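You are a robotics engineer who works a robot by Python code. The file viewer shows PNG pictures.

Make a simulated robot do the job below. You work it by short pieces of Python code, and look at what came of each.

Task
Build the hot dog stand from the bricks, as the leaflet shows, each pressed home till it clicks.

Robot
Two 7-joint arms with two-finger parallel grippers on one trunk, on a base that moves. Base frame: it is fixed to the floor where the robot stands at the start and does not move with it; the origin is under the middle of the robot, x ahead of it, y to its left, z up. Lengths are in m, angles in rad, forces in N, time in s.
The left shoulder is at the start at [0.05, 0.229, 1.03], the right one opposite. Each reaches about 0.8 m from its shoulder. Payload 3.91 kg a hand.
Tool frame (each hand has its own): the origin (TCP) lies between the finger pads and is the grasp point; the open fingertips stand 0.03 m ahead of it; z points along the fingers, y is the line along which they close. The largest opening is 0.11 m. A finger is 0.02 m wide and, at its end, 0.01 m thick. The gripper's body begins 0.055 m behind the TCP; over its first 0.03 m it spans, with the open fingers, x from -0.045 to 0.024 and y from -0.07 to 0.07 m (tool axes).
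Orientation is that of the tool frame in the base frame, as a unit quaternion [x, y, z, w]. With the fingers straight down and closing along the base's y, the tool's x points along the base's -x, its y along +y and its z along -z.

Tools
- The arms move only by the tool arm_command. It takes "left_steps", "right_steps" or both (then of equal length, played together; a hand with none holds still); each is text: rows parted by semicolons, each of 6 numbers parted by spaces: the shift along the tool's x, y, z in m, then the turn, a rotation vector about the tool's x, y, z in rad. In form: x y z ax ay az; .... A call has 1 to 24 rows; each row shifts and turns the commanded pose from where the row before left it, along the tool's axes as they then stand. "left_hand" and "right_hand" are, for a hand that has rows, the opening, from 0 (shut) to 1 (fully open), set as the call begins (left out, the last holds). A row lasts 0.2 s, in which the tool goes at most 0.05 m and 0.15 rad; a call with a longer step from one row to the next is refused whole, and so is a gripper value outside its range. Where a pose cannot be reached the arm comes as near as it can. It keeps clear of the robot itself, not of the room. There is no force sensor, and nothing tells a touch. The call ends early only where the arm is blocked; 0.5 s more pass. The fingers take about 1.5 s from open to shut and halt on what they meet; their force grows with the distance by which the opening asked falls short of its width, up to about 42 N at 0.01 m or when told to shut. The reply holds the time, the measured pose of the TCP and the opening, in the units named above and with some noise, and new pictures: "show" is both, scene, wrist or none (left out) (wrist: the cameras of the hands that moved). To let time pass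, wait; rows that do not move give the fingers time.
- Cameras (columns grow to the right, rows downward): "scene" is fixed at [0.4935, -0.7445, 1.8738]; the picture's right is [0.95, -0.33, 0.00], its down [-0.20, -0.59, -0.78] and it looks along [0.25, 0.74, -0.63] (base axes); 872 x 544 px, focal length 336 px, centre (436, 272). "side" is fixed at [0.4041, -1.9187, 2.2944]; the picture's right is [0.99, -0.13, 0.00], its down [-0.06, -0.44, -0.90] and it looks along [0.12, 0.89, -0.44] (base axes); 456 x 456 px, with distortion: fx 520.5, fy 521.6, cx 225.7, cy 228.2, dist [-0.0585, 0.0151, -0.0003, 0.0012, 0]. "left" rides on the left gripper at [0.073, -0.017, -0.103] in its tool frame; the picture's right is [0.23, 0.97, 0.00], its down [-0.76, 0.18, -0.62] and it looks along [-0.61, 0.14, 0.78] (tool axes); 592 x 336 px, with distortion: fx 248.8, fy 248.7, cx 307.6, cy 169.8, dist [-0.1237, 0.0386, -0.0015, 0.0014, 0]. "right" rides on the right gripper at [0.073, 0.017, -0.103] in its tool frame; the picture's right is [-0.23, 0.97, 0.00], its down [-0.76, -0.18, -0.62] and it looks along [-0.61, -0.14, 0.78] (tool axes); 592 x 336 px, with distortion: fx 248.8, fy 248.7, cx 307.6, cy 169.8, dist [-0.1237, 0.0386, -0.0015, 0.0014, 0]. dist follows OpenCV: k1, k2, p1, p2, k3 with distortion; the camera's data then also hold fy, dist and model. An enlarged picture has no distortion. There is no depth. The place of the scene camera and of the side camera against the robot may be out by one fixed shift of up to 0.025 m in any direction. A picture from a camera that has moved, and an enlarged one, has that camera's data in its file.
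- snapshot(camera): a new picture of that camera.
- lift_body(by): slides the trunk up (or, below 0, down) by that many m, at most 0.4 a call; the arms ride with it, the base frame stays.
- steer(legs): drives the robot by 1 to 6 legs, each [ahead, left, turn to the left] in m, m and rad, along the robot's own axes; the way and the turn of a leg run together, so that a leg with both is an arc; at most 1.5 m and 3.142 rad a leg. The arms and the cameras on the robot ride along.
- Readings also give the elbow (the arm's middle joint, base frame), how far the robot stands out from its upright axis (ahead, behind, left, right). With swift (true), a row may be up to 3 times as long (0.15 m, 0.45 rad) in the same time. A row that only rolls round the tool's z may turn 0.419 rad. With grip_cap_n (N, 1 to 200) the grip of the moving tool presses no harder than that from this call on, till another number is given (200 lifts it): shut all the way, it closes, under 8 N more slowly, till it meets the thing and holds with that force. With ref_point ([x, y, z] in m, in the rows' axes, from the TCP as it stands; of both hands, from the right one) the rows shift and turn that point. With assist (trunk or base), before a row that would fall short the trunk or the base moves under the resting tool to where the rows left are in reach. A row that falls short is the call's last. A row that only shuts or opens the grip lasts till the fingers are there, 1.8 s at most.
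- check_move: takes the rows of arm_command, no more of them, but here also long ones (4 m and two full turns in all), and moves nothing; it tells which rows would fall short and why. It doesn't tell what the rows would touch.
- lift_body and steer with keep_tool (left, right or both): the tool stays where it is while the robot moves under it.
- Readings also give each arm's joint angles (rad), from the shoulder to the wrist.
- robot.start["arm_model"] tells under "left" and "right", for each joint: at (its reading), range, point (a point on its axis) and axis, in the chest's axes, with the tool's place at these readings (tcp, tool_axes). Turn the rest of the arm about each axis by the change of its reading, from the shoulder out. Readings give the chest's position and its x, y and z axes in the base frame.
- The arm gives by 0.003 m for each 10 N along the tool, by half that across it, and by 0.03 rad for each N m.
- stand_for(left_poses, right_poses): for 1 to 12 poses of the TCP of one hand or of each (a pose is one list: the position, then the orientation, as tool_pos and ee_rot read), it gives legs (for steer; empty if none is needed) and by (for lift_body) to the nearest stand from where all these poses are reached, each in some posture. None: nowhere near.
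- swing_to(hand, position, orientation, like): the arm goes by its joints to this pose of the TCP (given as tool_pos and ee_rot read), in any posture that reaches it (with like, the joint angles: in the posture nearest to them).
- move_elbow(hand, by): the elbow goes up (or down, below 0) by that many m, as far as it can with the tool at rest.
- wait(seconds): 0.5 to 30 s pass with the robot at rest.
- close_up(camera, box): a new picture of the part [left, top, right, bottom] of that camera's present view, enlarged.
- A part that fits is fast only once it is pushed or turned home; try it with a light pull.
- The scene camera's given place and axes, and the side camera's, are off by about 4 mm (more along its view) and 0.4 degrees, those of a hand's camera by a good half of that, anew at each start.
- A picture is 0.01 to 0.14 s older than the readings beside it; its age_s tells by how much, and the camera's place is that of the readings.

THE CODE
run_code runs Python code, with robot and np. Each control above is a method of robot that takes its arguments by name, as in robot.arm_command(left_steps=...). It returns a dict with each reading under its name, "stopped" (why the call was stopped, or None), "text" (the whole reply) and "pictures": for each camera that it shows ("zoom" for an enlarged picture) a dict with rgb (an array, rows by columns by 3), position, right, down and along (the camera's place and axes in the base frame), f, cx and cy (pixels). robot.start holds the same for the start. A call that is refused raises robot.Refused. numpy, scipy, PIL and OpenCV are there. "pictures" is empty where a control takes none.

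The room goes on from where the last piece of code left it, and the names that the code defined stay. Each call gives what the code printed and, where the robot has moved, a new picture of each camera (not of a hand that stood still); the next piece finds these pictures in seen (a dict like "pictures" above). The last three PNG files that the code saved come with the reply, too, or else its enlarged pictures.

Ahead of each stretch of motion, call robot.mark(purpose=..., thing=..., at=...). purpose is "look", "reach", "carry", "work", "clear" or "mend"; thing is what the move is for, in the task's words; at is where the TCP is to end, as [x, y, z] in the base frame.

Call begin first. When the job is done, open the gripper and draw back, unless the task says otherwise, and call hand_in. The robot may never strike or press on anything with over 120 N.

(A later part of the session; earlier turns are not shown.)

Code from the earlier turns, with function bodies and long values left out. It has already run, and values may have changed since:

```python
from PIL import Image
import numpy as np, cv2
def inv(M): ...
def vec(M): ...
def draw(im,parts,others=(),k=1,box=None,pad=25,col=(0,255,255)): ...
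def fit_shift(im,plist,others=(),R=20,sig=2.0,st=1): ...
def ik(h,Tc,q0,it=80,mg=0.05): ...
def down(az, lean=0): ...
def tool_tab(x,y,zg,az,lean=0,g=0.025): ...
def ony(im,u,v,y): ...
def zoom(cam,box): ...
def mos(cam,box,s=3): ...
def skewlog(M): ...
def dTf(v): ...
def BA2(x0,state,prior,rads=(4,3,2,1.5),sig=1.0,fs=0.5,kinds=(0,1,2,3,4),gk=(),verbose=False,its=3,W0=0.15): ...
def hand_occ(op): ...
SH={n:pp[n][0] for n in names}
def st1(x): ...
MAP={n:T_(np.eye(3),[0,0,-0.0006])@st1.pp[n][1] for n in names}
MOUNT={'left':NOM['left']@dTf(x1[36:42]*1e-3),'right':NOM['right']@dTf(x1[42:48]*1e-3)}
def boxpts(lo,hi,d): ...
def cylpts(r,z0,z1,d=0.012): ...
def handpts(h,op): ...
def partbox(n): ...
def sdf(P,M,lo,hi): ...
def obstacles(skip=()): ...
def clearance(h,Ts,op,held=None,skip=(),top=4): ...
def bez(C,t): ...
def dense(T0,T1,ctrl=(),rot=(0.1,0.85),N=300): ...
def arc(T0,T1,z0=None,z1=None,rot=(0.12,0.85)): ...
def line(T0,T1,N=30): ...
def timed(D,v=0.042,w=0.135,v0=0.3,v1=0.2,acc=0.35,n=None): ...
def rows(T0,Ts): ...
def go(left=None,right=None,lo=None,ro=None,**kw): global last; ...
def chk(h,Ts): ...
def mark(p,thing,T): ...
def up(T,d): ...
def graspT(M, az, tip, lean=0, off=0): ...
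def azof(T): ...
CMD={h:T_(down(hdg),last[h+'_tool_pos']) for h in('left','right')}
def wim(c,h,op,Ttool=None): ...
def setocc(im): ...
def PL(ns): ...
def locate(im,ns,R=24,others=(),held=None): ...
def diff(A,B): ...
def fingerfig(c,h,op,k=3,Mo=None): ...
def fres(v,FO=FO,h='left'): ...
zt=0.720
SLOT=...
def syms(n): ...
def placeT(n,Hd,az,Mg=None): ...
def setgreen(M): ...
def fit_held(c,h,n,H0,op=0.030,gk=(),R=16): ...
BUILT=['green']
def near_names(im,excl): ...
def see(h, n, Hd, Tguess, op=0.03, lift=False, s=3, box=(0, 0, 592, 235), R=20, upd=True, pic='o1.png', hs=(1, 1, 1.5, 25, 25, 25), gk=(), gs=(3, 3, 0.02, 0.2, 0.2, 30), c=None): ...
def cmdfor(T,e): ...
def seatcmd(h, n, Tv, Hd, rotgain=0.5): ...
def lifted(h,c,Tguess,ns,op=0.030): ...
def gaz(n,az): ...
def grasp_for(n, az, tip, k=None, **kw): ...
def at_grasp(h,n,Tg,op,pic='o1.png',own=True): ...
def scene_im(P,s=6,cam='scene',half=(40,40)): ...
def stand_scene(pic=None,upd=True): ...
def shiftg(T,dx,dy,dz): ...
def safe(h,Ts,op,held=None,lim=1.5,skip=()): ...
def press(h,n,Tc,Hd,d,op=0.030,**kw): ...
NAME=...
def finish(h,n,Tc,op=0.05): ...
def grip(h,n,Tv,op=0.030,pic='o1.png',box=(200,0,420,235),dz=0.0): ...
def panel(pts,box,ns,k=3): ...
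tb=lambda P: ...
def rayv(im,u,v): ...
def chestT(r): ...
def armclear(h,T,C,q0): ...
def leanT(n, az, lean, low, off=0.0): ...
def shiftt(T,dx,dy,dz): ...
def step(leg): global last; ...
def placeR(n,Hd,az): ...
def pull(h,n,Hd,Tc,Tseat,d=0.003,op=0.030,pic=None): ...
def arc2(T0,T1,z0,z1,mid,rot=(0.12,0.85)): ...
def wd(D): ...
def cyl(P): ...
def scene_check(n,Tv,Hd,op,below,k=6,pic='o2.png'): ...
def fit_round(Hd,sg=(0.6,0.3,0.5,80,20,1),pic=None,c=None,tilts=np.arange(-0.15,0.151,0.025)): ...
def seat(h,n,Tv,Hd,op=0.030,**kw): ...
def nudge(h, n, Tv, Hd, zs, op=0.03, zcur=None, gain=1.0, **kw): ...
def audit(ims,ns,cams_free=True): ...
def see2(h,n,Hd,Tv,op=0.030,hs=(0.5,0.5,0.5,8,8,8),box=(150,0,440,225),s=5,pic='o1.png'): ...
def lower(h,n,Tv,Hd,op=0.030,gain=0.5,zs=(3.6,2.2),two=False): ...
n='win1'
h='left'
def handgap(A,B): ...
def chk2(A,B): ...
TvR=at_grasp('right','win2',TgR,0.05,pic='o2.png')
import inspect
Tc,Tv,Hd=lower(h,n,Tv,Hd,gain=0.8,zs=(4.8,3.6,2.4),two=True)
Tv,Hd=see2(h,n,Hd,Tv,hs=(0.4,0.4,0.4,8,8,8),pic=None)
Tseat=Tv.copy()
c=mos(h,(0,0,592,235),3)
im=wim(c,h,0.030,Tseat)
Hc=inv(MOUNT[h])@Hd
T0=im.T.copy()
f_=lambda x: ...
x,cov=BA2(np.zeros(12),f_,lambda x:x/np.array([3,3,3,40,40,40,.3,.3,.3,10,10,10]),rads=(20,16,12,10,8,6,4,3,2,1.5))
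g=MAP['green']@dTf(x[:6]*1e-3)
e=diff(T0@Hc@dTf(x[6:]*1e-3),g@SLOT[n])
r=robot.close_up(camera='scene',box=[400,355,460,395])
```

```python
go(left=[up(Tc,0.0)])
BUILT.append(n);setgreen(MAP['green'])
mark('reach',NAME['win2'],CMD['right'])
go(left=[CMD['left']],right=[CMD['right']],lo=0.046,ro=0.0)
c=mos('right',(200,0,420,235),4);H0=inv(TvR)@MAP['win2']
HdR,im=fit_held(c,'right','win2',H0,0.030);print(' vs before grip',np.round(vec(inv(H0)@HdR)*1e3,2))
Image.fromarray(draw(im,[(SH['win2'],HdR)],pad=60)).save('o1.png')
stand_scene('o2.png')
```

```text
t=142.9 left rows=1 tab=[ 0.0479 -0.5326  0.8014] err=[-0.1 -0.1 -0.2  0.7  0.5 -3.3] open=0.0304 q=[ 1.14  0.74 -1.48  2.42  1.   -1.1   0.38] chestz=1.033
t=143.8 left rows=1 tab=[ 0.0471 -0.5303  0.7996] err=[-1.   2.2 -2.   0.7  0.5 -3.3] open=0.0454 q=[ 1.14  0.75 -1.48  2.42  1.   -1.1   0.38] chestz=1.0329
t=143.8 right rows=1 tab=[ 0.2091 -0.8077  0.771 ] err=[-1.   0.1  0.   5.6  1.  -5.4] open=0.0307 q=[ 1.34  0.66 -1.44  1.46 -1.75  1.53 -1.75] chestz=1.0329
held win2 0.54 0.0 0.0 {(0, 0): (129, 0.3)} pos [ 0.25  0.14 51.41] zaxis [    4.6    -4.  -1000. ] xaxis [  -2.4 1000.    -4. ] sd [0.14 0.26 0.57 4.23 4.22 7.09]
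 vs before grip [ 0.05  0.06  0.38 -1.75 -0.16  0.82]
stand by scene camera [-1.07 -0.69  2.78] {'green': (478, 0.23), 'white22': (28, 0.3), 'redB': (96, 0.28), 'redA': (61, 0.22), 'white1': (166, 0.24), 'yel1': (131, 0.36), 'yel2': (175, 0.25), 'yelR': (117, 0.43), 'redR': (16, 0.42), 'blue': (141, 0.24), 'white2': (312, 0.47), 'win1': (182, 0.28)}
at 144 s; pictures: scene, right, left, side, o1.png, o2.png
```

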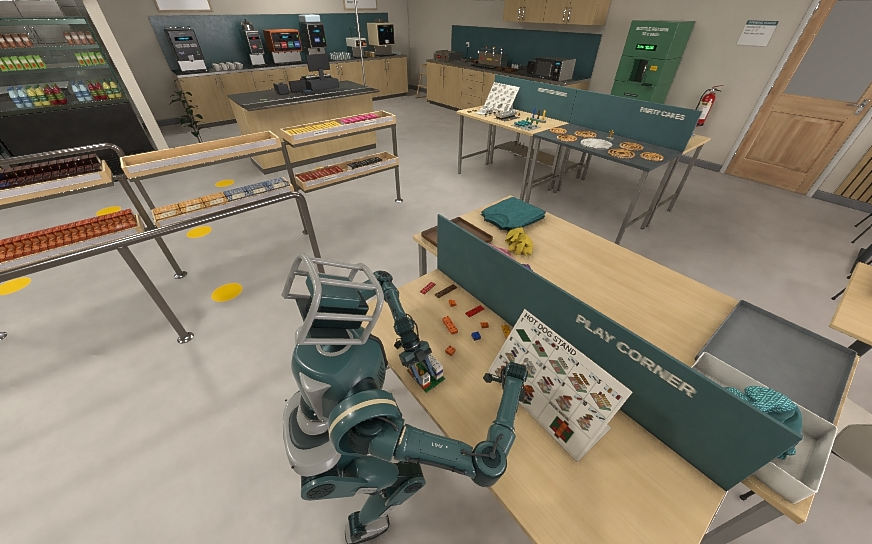

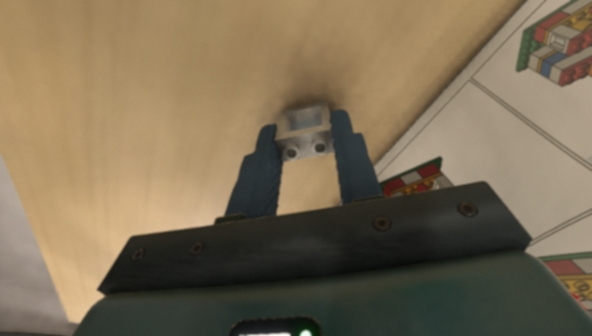

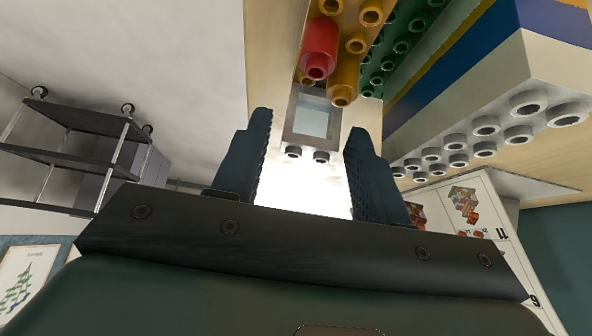

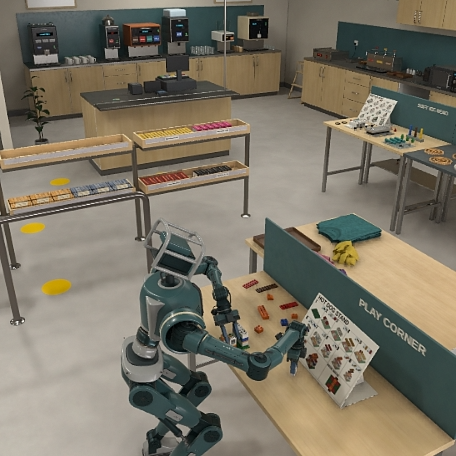

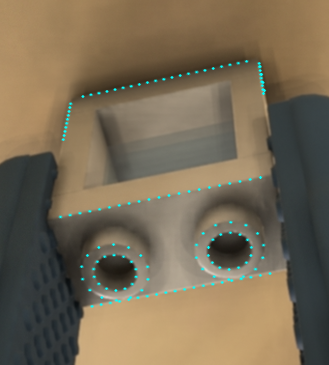

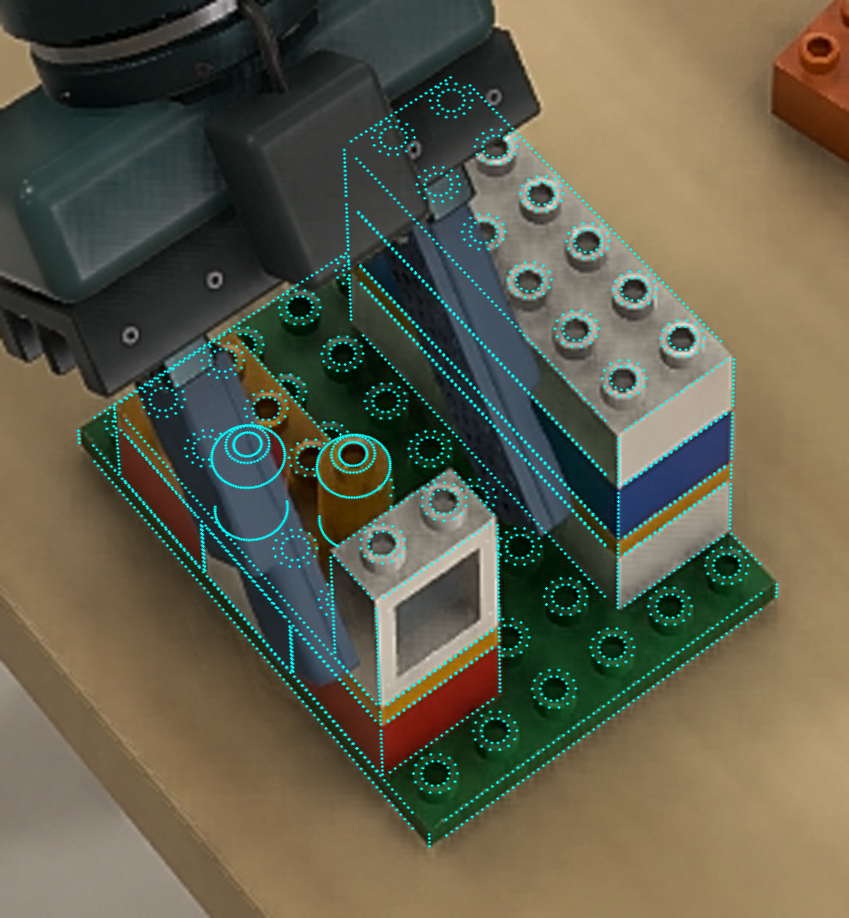

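```python
TgL=grasp_for('redp1',14,0.0012);print(tb(TgL[:3,3]),azof(TgL),wd([TgL]))
TL0=CMD['left']
# left: rise vertically clear of the stand, then over to the plate
DL=arc(TL0,TgL,0.93,0.86,(0.15,0.8))
A=timed(DL);print(len(A),np.round(wd(A),3))
print(clearance('left',A,0.05))
TpR=placeT('win2',HdR,-90);print(tb(TpR[:3,3]),azof(TpR))
DR=arc(CMD['right'],up(TpR,0.008),0.90,0.91,(0.15,0.8))
B=timed(DR);print(len(B))
print(clearance('right',B,0.031,held=('win2',HdR)))
for T in B: print(np.round(tb(T[:3,3]),3),round(azof(T)))
chk2(A,B)
```

```text
[ 0.4039 -0.0978  0.7512] 14.406322393647274 [0.5756]
21 [0.248 0.242 0.241 0.242 0.247 0.256 0.268 0.283 0.302 0.324 0.348 0.375 0.404 0.435 0.467 0.5   0.535 0.559 0.57  0.574 0.576]
[(('finger', 'table'), (1.2, 20)), (('finger', 'win1'), (8.5, 0)), (('finger', 'redp1'), (9.0, 20)), (('finger', 'white2'), (13.4, 0))]
[ 0.0485 -0.4646  0.8034] -89.5614024157262
15
[(('held', 'yel2'), (3.7, 14)), (('held', 'redA'), (10.1, 14)), (('finger', 'redR'), (14.8, 14)), (('held', 'redR'), (15.9, 13))]
[ 0.21  -0.808  0.79 ] -49
[ 0.209 -0.805  0.822] -49
[ 0.201 -0.789  0.857] -51
[ 0.186 -0.757  0.878] -56
[ 0.17  -0.722  0.888] -61
[ 0.153 -0.686  0.894] -65
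[ 0.136 -0.65   0.897] -70
[ 0.118 -0.613  0.899] -74
[ 0.101 -0.577  0.898] -78
[ 0.084 -0.54   0.895] -83
[ 0.067 -0.505  0.887] -87
[ 0.054 -0.476  0.869] -90
[ 0.049 -0.466  0.844] -90
[ 0.048 -0.465  0.824] -90
[ 0.048 -0.465  0.811] -90
every row is in reach | hands apart 0.088
at 144 s; pictures: scene, side
```

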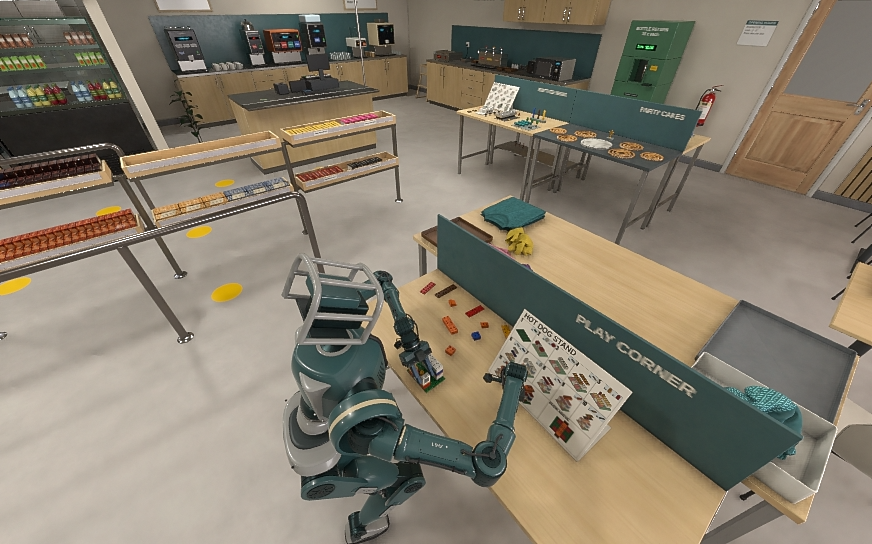

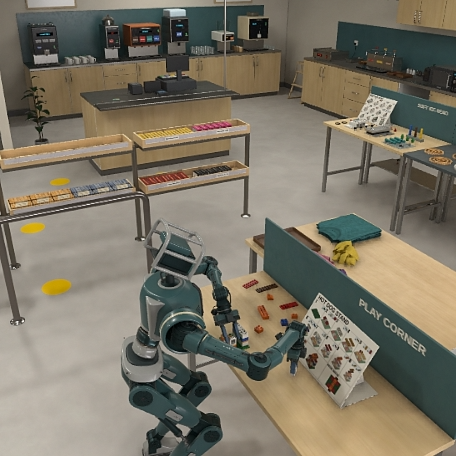

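```python
TgL=grasp_for('redp1',14,0.0025)
A=timed(arc(CMD['left'],TgL,0.93,0.86,(0.15,0.8)))
B=timed(arc(CMD['right'],up(TpR,0.008),0.90,0.92,(0.15,0.8)),n=len(A))
print(len(A),len(B),clearance('left',A,0.046),clearance('right',B,0.031,held=('win2',HdR)))
if chk2(A,B):
    mark('carry',NAME['win2'],B[-1])
    go(left=A,right=B,lo=0.046)
    n='win2';h='right';Hd=HdR;Tp=TpR
    Tv,Hd=see(h,n,Hd,up(Tp,0.008),pic=None)
    Tv,Hd=see2(h,n,Hd,Tv,hs=(0.5,0.5,0.8,8,8,8),pic='o1.png')
```

```text
21 21 [(('finger', 'table'), (2.5, 20)), (('finger', 'win1'), (6.5, 0)), (('finger', 'redp1'), (7.0, 20)), (('finger', 'white2'), (15.4, 0))] [(('held', 'yel2'), (3.7, 20)), (('held', 'redA'), (10.1, 20)), (('held', 'table'), (11.8, 0)), (('finger', 'redR'), (14.8, 20))]
every row is in reach | hands apart 0.171
t=149.0 left rows=21 tab=[ 0.4014 -0.096   0.7512] err=[-2.5  1.8 -1.3 -0.1 -2.   2.7] open=0.0454 q=[ 1.27  0.96 -1.33  0.84  1.45 -1.44  0.38] chestz=1.036
t=149.0 right rows=21 tab=[ 0.0489 -0.4642  0.815 ] err=[ 0.5  0.4  3.6  1.5 -2.2  0.7] open=0.0307 q=[ 1.5  -0.01 -1.62  1.88 -1.65  1.54  0.05] chestz=1.036
see 0.55 -8.0 -8.0 0.71 1.0 0.0 {'green': (382, 0.39), 'redA': (78, 0.66), 'white1': (152, 0.3), 'yel1': (137, 0.73), 'yel2': (81, 0.48), 'yelR': (68, 0.68), 'redR': (90, 0.38), 'blue': (157, 0.38), 'white2': (381, 0.33), 'win1': (24, 0.56), 'win2': (129, 0.21), 'orange22': (202, 0.36)}
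 stand moved [ 0.44  0.08  0.    0.02 -0.    2.18] sd [0.51 0.17 0.02 0.2  0.2  3.47] | vis-cmd [ 1.78 -1.8   2.41  0.98  1.84 -2.02] vis-read [ 1.29 -2.22 -1.18 -0.47  4.07 -2.75]
 slip in hand [ 0.03  0.42  0.36  7.52  2.3  -0.53] | PIECE-SEAT (table axes) [ 1.72 -0.82 10.77  8.49  4.2  -4.73]
 both cameras: slip [-0.09 -0.25 -0.51 -0.4  -0.31 -0.76] fit (141, 0.42) (89, 0.32) | PIECE-SEAT [ 1.65 -1.15 10.19  8.42  4.31 -5.35]
at 149 s; pictures: scene, right, left, side, o1.png
```

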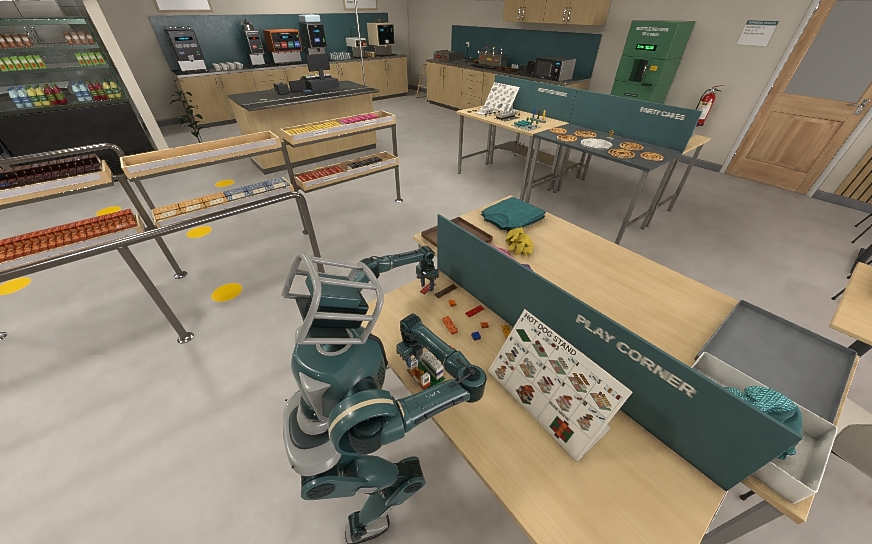

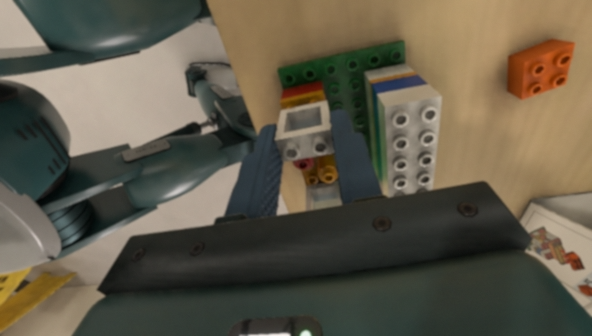

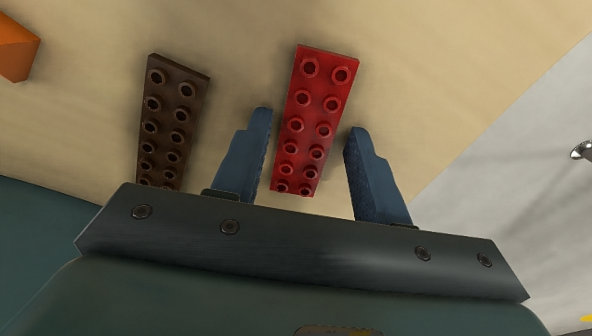

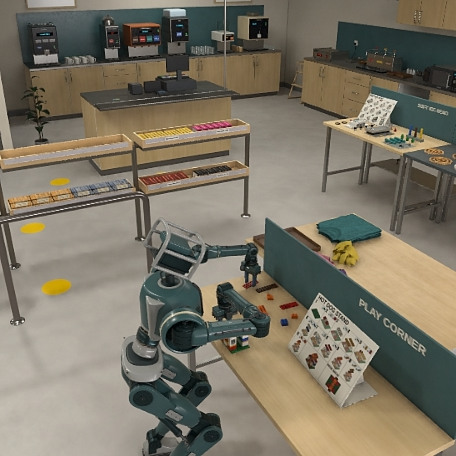

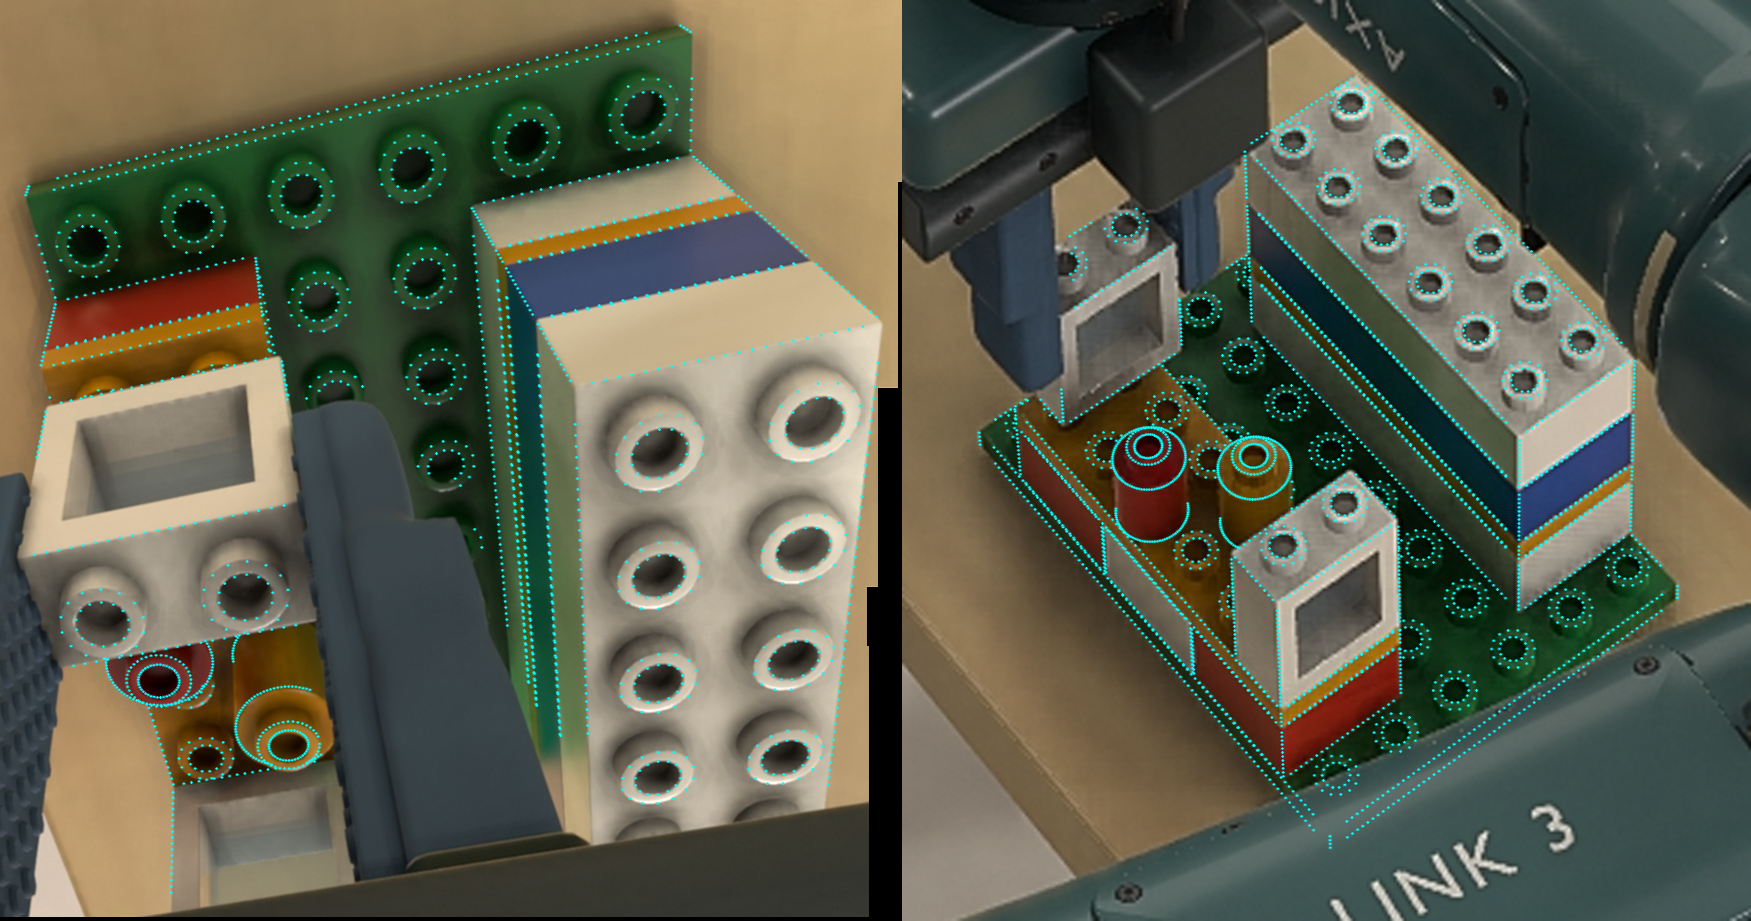

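```python
mark('work',NAME[n],Tp)
Tc,Tv,Hd=nudge(h,n,Tv,Hd,[7.0,5.6],zcur=8.5,pic=None)
Tv,Hd=see2(h,n,Hd,Tv,hs=(0.3,0.3,0.4,5,5,5),pic='o1.png')
```

```text
t=149.7 right rows=2 tab=[ 0.0475 -0.4641  0.8094] err=[ 0.7 -0.6  0.9  1.  -5.  -5.3] open=0.0307 q=[ 1.49 -0.01 -1.62  1.88 -1.66  1.54  0.06] chestz=1.036
see 0.6 4.0 -2.0 0.71 0.0 0.0 {'green': (375, 0.37), 'redA': (89, 0.47), 'white1': (162, 0.24), 'yel1': (137, 0.81), 'yel2': (80, 0.57), 'yelR': (46, 0.82), 'redR': (107, 0.42), 'blue': (155, 0.38), 'white2': (352, 0.4), 'win1': (19, 0.53), 'win2': (132, 0.27), 'orange22': (209, 0.36)}
 stand moved [-0.07 -0.07  0.    0.02 -0.01 -0.  ] sd [0.51 0.17 0.02 0.2  0.2  3.43] | vis-cmd [ 0.92 -1.76  1.84 -0.59  0.9  -5.28] vis-read [ 0.24 -1.14  0.95 -1.55  5.91 -0.02]
 slip in hand [ 0.01  0.05  0.03  1.71  0.45 -0.04] | PIECE-SEAT (table axes) [-0.74  0.01  6.82  8.23  3.42 -5.58]
 both cameras: slip [-0.03 -0.07 -0.12 -1.07 -0.37 -0.29] fit (136, 0.43) (89, 0.27) | PIECE-SEAT [-0.76 -0.17  6.61  8.21  3.85 -5.53]
at 150 s; pictures: scene, right, side, o1.png
```

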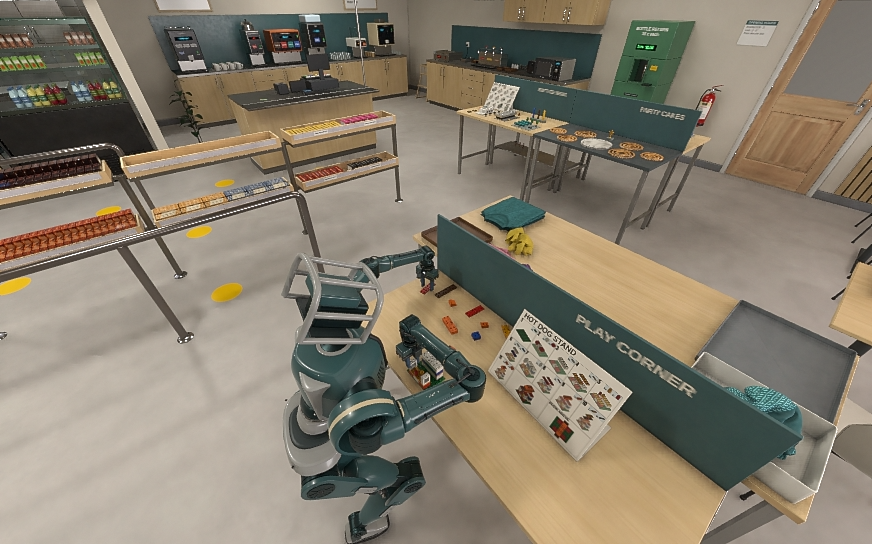

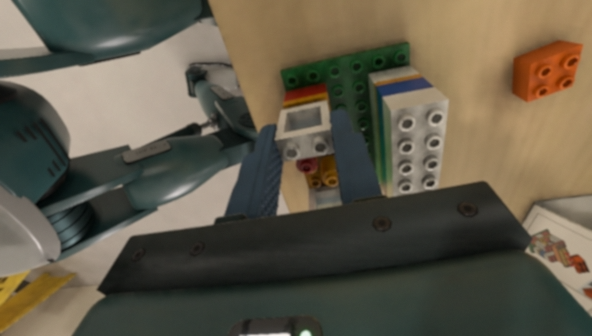

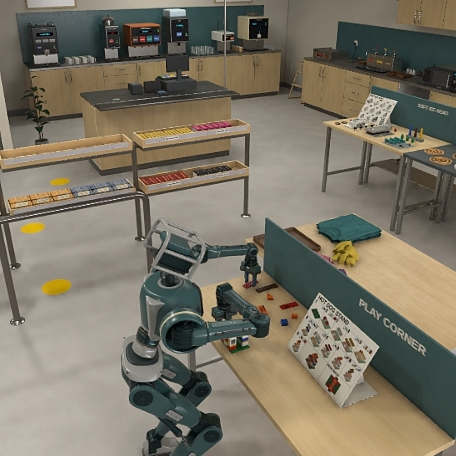

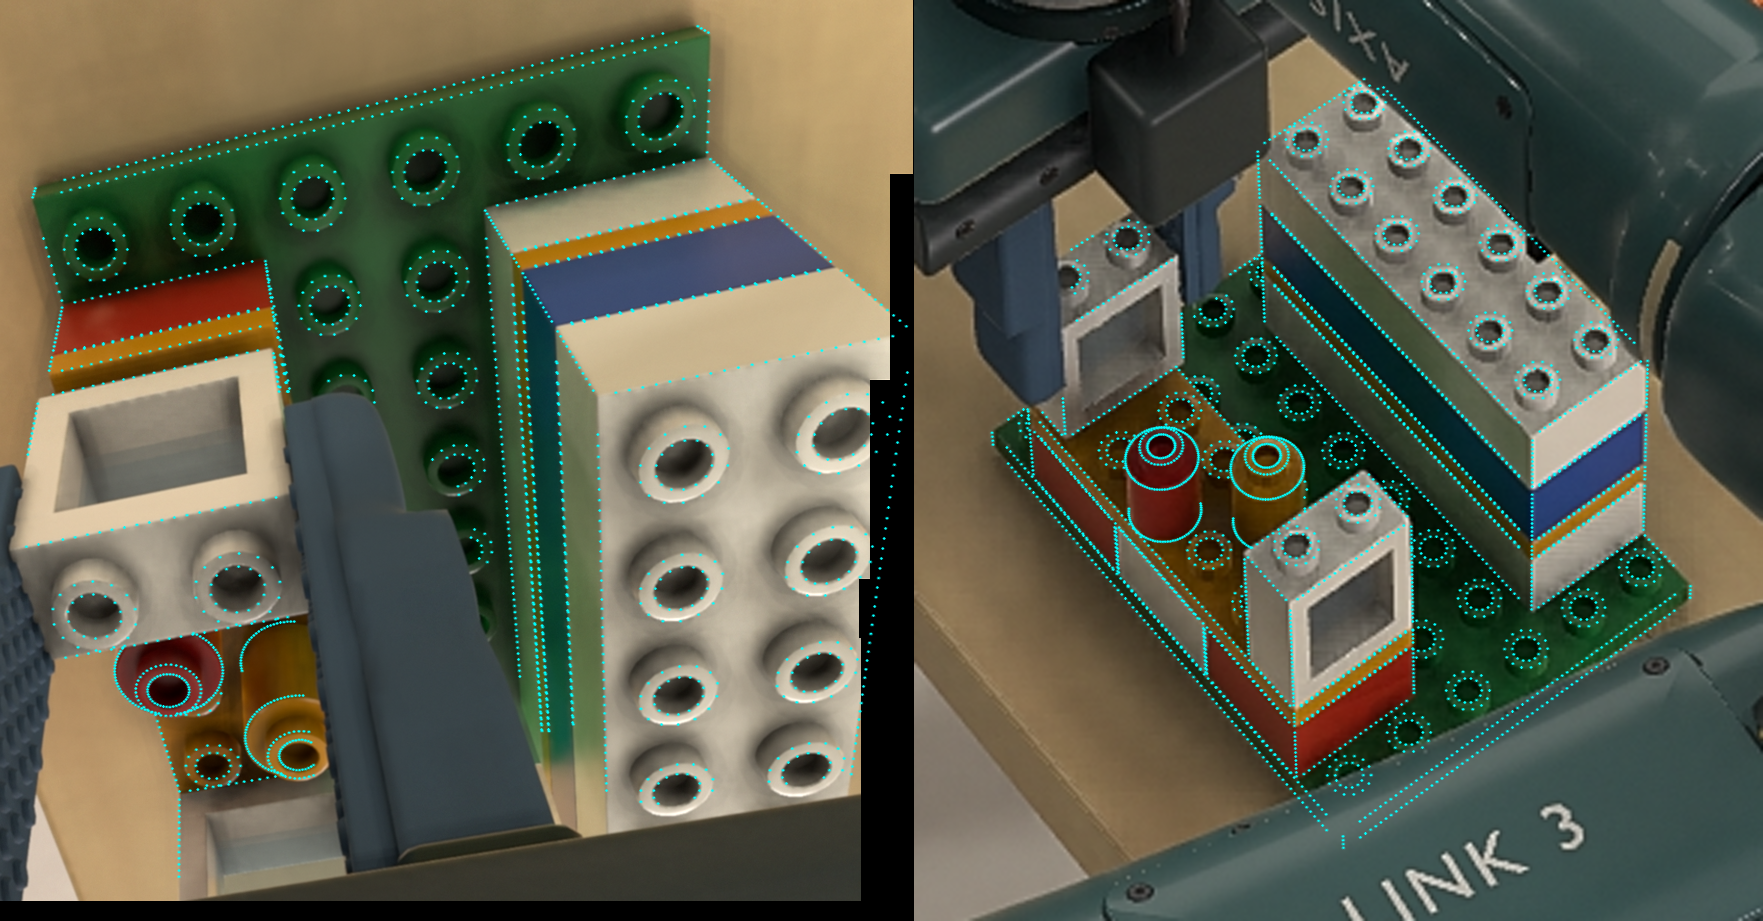

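```python
Tc,Tv,Hd=nudge(h,n,Tv,Hd,[5.0],gain=0.85,pic=None)
Tv,Hd=see2(h,n,Hd,Tv,hs=(0.3,0.3,0.4,5,5,5),pic=None)
if np.hypot(*see.e[:2])<0.6:
    Tc,Tv,Hd=lower(h,n,Tv,Hd,gain=0.5,zs=(3.6,2.3),two=True)
    Image.fromarray(robot.close_up(camera='scene',box=[400,345,460,395])['pictures']['zoom']['rgb']).save('o2.png')
```

```text
t=150.2 right rows=1 tab=[ 0.0472 -0.4651  0.8092] err=[-0.3 -1.7  2.3  2.6 -3.9  1.4] open=0.0307 q=[ 1.49 -0.02 -1.63  1.88 -1.66  1.54  0.05] chestz=1.036
see 0.63 0.0 2.0 0.71 1.0 0.0 {'green': (370, 0.39), 'redA': (82, 0.57), 'white1': (153, 0.26), 'yel1': (131, 0.75), 'yel2': (99, 0.71), 'yelR': (69, 0.75), 'redR': (117, 0.4), 'blue': (148, 0.4), 'white2': (341, 0.42), 'win1': (19, 0.32), 'win2': (133, 0.31), 'orange22': (207, 0.34)}
 stand moved [-0.37 -0.05  0.    0.02 -0.01 -2.12] sd [0.5  0.17 0.02 0.2  0.2  3.39] | vis-cmd [ 0.96 -0.9   2.26 -0.18  0.89 -2.23] vis-read [ 1.26  0.81 -0.04 -2.82  4.77 -3.64]
 slip in hand [ 0.08  0.03  0.03  1.24 -0.7   0.21] | PIECE-SEAT (table axes) [-0.06  0.55  5.53  8.81  2.35  2.82]
 both cameras: slip [-0.08 -0.03 -0.03 -1.42  0.47 -0.13] fit (140, 0.41) (91, 0.34) | PIECE-SEAT [-0.13  0.4   5.4   8.54  3.34  3.29]
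t=150.9 right rows=2 tab=[ 0.0473 -0.4646  0.8068] err=[-0.2 -1.   3.   2.6 -3.9  1.4] open=0.0307 q=[ 1.49 -0.01 -1.63  1.88 -1.67  1.53  0.05] chestz=1.036
see 0.63 0.0 4.0 0.71 1.0 0.0 {'green': (361, 0.39), 'redA': (84, 0.45), 'white1': (152, 0.26), 'yel1': (132, 0.82), 'yel2': (98, 0.54), 'yelR': (60, 0.72), 'redR': (118, 0.44), 'blue': (149, 0.41), 'white2': (328, 0.41), 'win1': (16, 0.56), 'win2': (134, 0.33), 'orange22': (210, 0.33)}
 stand moved [-0.07  0.27  0.    0.02 -0.01 -3.38] sd [0.51 0.17 0.02 0.2  0.2  3.45] | vis-cmd [ 1.51 -0.85  2.79  0.09  0.17 -3.92] vis-read [ 1.7   0.19 -0.21 -2.55  4.05 -5.33]
 slip in hand [ 0.09  0.02  0.04  1.25 -0.65  0.14] | PIECE-SEAT (table axes) [0.2  0.23 2.98 8.92 1.43 4.52]
 both cameras: slip [-0.01  0.01  0.05 -0.71  0.53 -0.05] fit (141, 0.4) (92, 0.25) | PIECE-SEAT [0.12 0.09 2.84 8.43 3.4  4.45]
at 151 s; pictures: scene, right, side, o2.png
```

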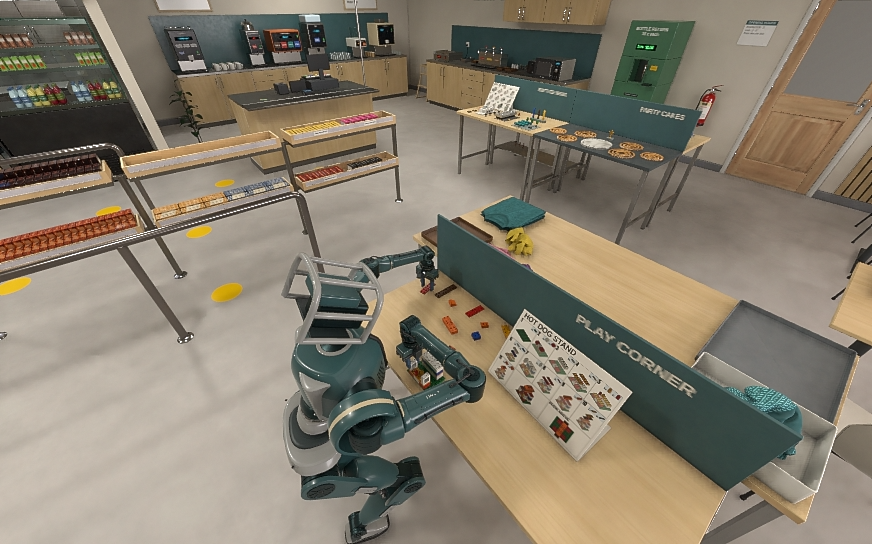

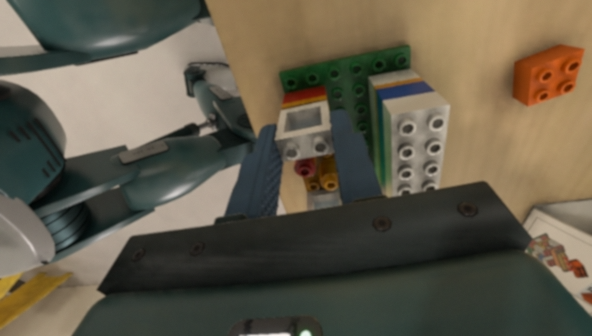

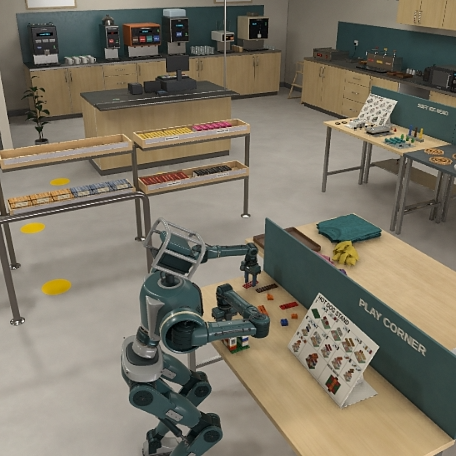

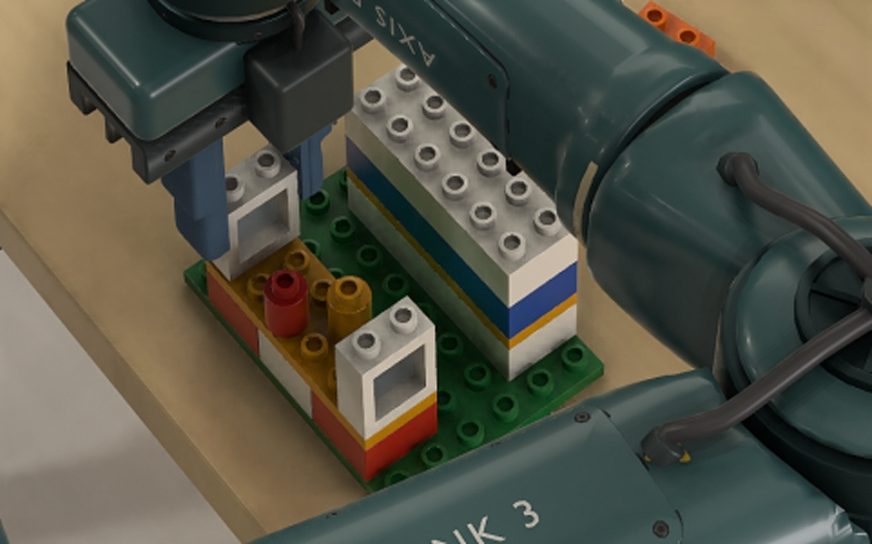

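```python
def pull2(h,n,Hd,Tc,Tseat,d=0.0025,op=0.030,pic='o1.png',move=True):
    z0=CMD[h][2,3]-Tc[2,3]
    if move: go(**{h:[up(Tc,z0*0.5),up(Tc,-0.001),up(Tc,d*0.6),up(Tc,d)] if z0<-0.011 else [up(Tc,z0*0.35),up(Tc,d*0.4),up(Tc,d)]})
    c=mos(h,(0,0,592,235),3);im=wim(c,h,op,Tseat);Hc=inv(MOUNT[h])@Hd;T0=im.T.copy()
    v,dx,dy=fit_shift(im,PL(BUILT),[(SH[n],T0@Hc)],R=16,sig=2.0,st=2)
    f_=lambda x:[(im,T0,[(SH[b],MAP['green']@dTf(x[:6]*1e-3)@SLOT[b]) for b in BUILT]+[(SH[n],T0@Hc@dTf(x[6:]*1e-3))],[])]
    x,cov=BA2(np.zeros(12),f_,lambda x:x/np.array([3,3,3,40,40,40,.3,.3,.3,10,10,10]),rads=(14,10,8,6,4,3,2,1.5))
    g=MAP['green']@dTf(x[:6]*1e-3);e=diff(T0@Hc@dTf(x[6:]*1e-3),g@SLOT[n])
    print('PULL: stand shift in picture',round(v,2),dx,dy,np.round(x[:6],2),'piece-seat',e,'slip',np.round(x[6:],2),BA2.stats)
    if pic: Image.fromarray(draw(im,[(SH[b],g@SLOT[b]) for b in BUILT]+[(SH[n],T0@Hc@dTf(x[6:]*1e-3))])).save(pic)
    ns=near_names(im,BUILT+[n]);pull2.rise=None
    if ns: pull2.rise=(lifted(h,c,Tseat,ns,op)[2,3]-Tseat[2,3])*1e3
    pull2.ok=abs(e[2])<0.7 and abs(x[8])<0.4
    return e
Tv,Hd=press(h,n,Tc,Hd,0.0048,pic=None)
Tv,Hd=see2(h,n,Hd,Tv,hs=(0.4,0.4,0.4,8,8,8),pic=None)
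if see.e[2]<0.4:
    Tseat=Tv.copy();e=pull2(h,n,Hd,Tc,Tseat,d=0.0025);print(pull2.ok,pull2.rise)
```

```text
t=151.6 right rows=3 tab=[ 0.0478 -0.4642  0.8044] err=[ 0.3 -0.7  7.7  2.6 -3.9  1.4] open=0.0307 q=[ 1.48 -0.01 -1.64  1.88 -1.68  1.53  0.05] chestz=1.0362
see 0.61 0.0 4.0 0.71 1.0 0.0 {'green': (371, 0.41), 'redA': (82, 0.52), 'white1': (143, 0.23), 'yel1': (129, 0.9), 'yel2': (88, 0.45), 'yelR': (59, 0.71), 'redR': (125, 0.41), 'blue': (144, 0.42), 'white2': (321, 0.38), 'win1': (14, 0.6), 'win2': (135, 0.26), 'orange22': (201, 0.35)}
 stand moved [-0.2   0.01  0.    0.02 -0.01 -1.74] sd [0.52 0.17 0.02 0.2  0.2  3.51] | vis-cmd [ 1.57 -0.61  6.92  0.03  0.07 -5.84] vis-read [ 1.31  0.06 -0.78 -2.6   3.95 -7.25]
 slip in hand [ 0.08  0.15  0.17  2.97 -0.14  0.21] | PIECE-SEAT (table axes) [0.17 0.34 0.18 9.87 2.35 4.36]
 both cameras: slip [-0.08 -0.12 -0.09 -3.27  0.55  0.45] fit (140, 0.36) (92, 0.28) | PIECE-SEAT [ 0.11  0.1  -0.07  7.94  3.57  4.89]
t=152.5 right rows=3 tab=[ 0.0488 -0.4643  0.8062] err=[ 1.3 -0.7  2.2  1.5 -2.2  1.4] open=0.0307 q=[ 1.49 -0.01 -1.64  1.88 -1.67  1.53  0.05] chestz=1.0358
PULL: stand shift in picture 0.61 0.0 0.0 [-0.34  0.02 -0.67 -1.65 10.84  1.52] piece-seat [0.16 0.25 0.16 0.17 1.65 2.97] slip [ 0.06  0.09  0.05  3.07 -0.26 -0.41] {(0, 0): (366, 0.39), (0, 3): (85, 0.49), (0, 4): (145, 0.34), (0, 5): (139, 0.8), (0, 6): (93, 0.38), (0, 7): (74, 0.68), (0, 8): (126, 0.41), (0, 9): (145, 0.36), (0, 10): (329, 0.36), (0, 11): (20, 0.36), (0, 12): (135, 0.28)}
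lift [0.6177 0.0015] {(0, 0): (248, 0.3)} hand vs seated [-1.43  0.24  2.72 -0.41  0.2   1.17] vis-cmd [ 0.2  -0.55  2.18  0.97  0.97 -4.6 ]
True 2.721232673510543
at 153 s; pictures: scene, side, o1.png
```

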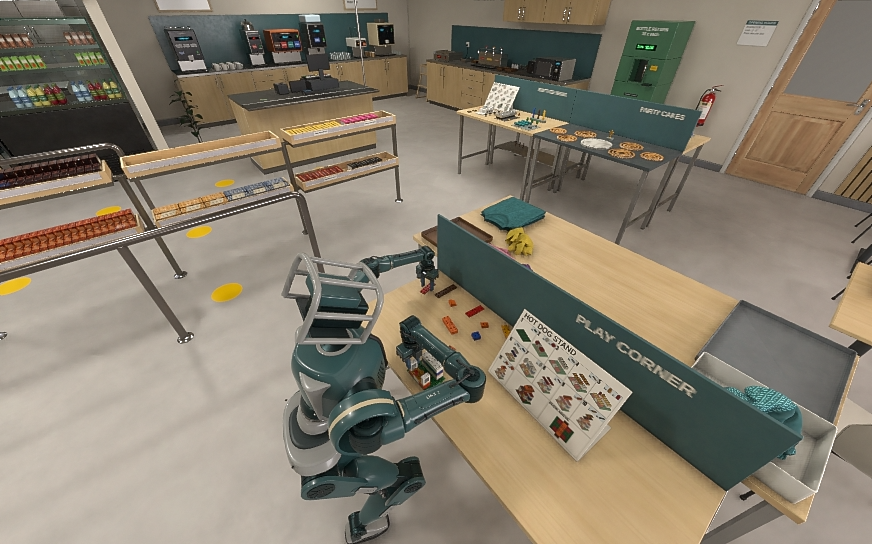

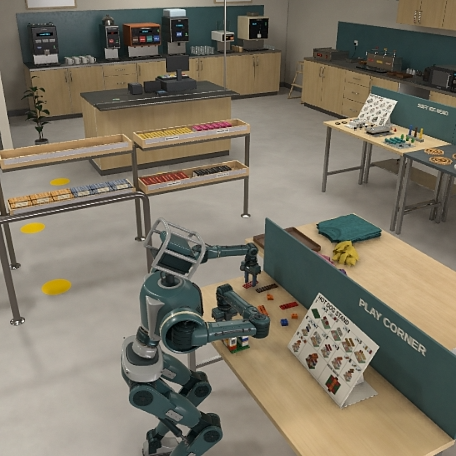

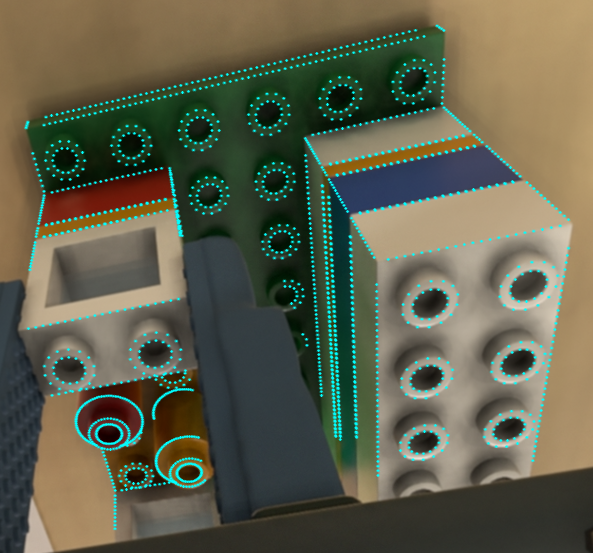

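```python
TvL=at_grasp('left','redp1',TgL,0.046,pic='o1.png')
print(SH['yel3'],SH['brown'],SH['orange6'],SH['redp1'],SH['slope1'],SH['orange22'])
print({k:np.round(SLOT[k][:3,3]*1e3,1).tolist() for k in SLOT if k not in BUILT})
print('tip over table',(TvL[2,3]-0.03-zt)*1e3)
```

```text
locate 0.6 -10.0 2.0 {'redp1': (556, 0.25), 'brown': (463, 0.31), 'slope1': (45, 0.63)} sd [0.13 0.16 0.08 1.03 0.82 0.43]
 vis-target [-1.24  1.43 -0.25 -0.31  0.03  2.66] vis-cmd [-1.24  1.43 -0.25 -0.31  0.03  2.66] vis-read [ 1.26 -0.36 -0.85 -0.22  2.03 -0.02]
('p', 6, 2) ('p', 8, 2) ('b', 6, 2) ('p', 6, 2) ('s', 2, 2) ('b', 2, 2)
{'win2': [-40.0, -32.0, 32.0], 'redp1': [0.0, 32.0, 70.4], 'redp2': [0.0, -32.0, 70.4], 'orange6': [0.0, 0.0, 76.8], 'brown': [0.0, 0.0, 96.0], 'yel3': [0.0, 0.0, 102.4], 'orange22': [0.0, 0.0, 108.8], 'slope1': [0.0, 32.0, 108.8], 'slope2': [0.0, -32.0, 108.8]}
tip over table 2.2523314291318375
at 153 s; pictures: o1.png
```

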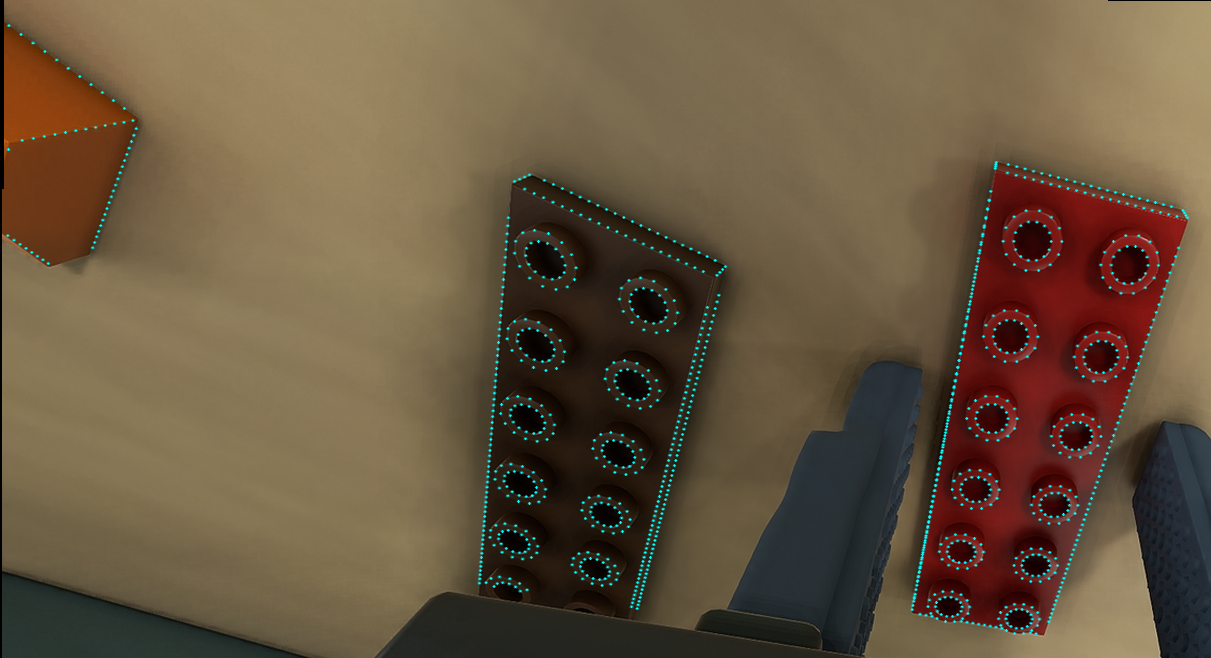

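```python
go(right=[up(Tc,0.0)])
BUILT.append('win2');setgreen(MAP['green'])
TL=shiftt(CMD['left'],0.0008,-0.001,-0.0014)
mark('reach',NAME['redp1'],TL)
go(left=[TL,TL],right=[CMD['right']]*2,lo=0.0,ro=0.046)
n='redp1';h='left'
c=mos(h,(200,0,420,235),4);H0=inv(shiftt(TvL,0.0008,-0.001,-0.0014))@MAP[n]
Hd,im=fit_held(c,h,n,H0,0.030);print(' vs before grip',np.round(vec(inv(H0)@Hd)*1e3,2))
Image.fromarray(draw(im,[(SH[n],Hd)],pad=60)).save('o1.png')
stand_scene('o2.png')
```

```text
t=153.0 right rows=1 tab=[ 0.0467 -0.4635  0.804 ] err=[-0.9  0.1  2.5 -0.6 -6.2  1.4] open=0.0307 q=[ 1.48 -0.01 -1.64  1.88 -1.67  1.53  0.05] chestz=1.036
t=153.5 left rows=2 tab=[ 0.4014 -0.0962  0.7504] err=[-3.3  2.6 -0.7 -0.1 -2.   2.7] open=0.0308 q=[ 1.26  0.96 -1.33  0.83  1.45 -1.44  0.37] chestz=1.036
t=153.5 right rows=2 tab=[ 0.0467 -0.4649  0.8022] err=[-0.8 -1.3  0.7 -0.6 -6.2  1.4] open=0.0457 q=[ 1.48 -0.01 -1.64  1.88 -1.68  1.52  0.05] chestz=1.036
held redp1 0.68 4.0 0.0 {(0, 0): (469, 0.21)} pos [-0.07 -0.14 30.55] zaxis [    1.2     1.4 -1000. ] xaxis [-1000.      0.2    -1.2] sd [0.07 0.05 0.12 4.16 2.08 0.89]
 vs before grip [-0.26  0.38  0.31 -1.7  -1.05  2.85]
stand by scene camera [ 0.89 -0.14  6.65] {'green': (420, 0.29), 'white22': (65, 0.29), 'redB': (117, 0.18), 'redA': (63, 0.21), 'white1': (206, 0.16), 'yel1': (178, 0.33), 'yel2': (238, 0.25), 'yelR': (117, 0.39), 'redR': (161, 0.28), 'blue': (205, 0.28), 'white2': (342, 0.55), 'win1': (195, 0.28), 'win2': (155, 0.23)}
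at 154 s; pictures: scene, right, left, side, o1.png, o2.png
```

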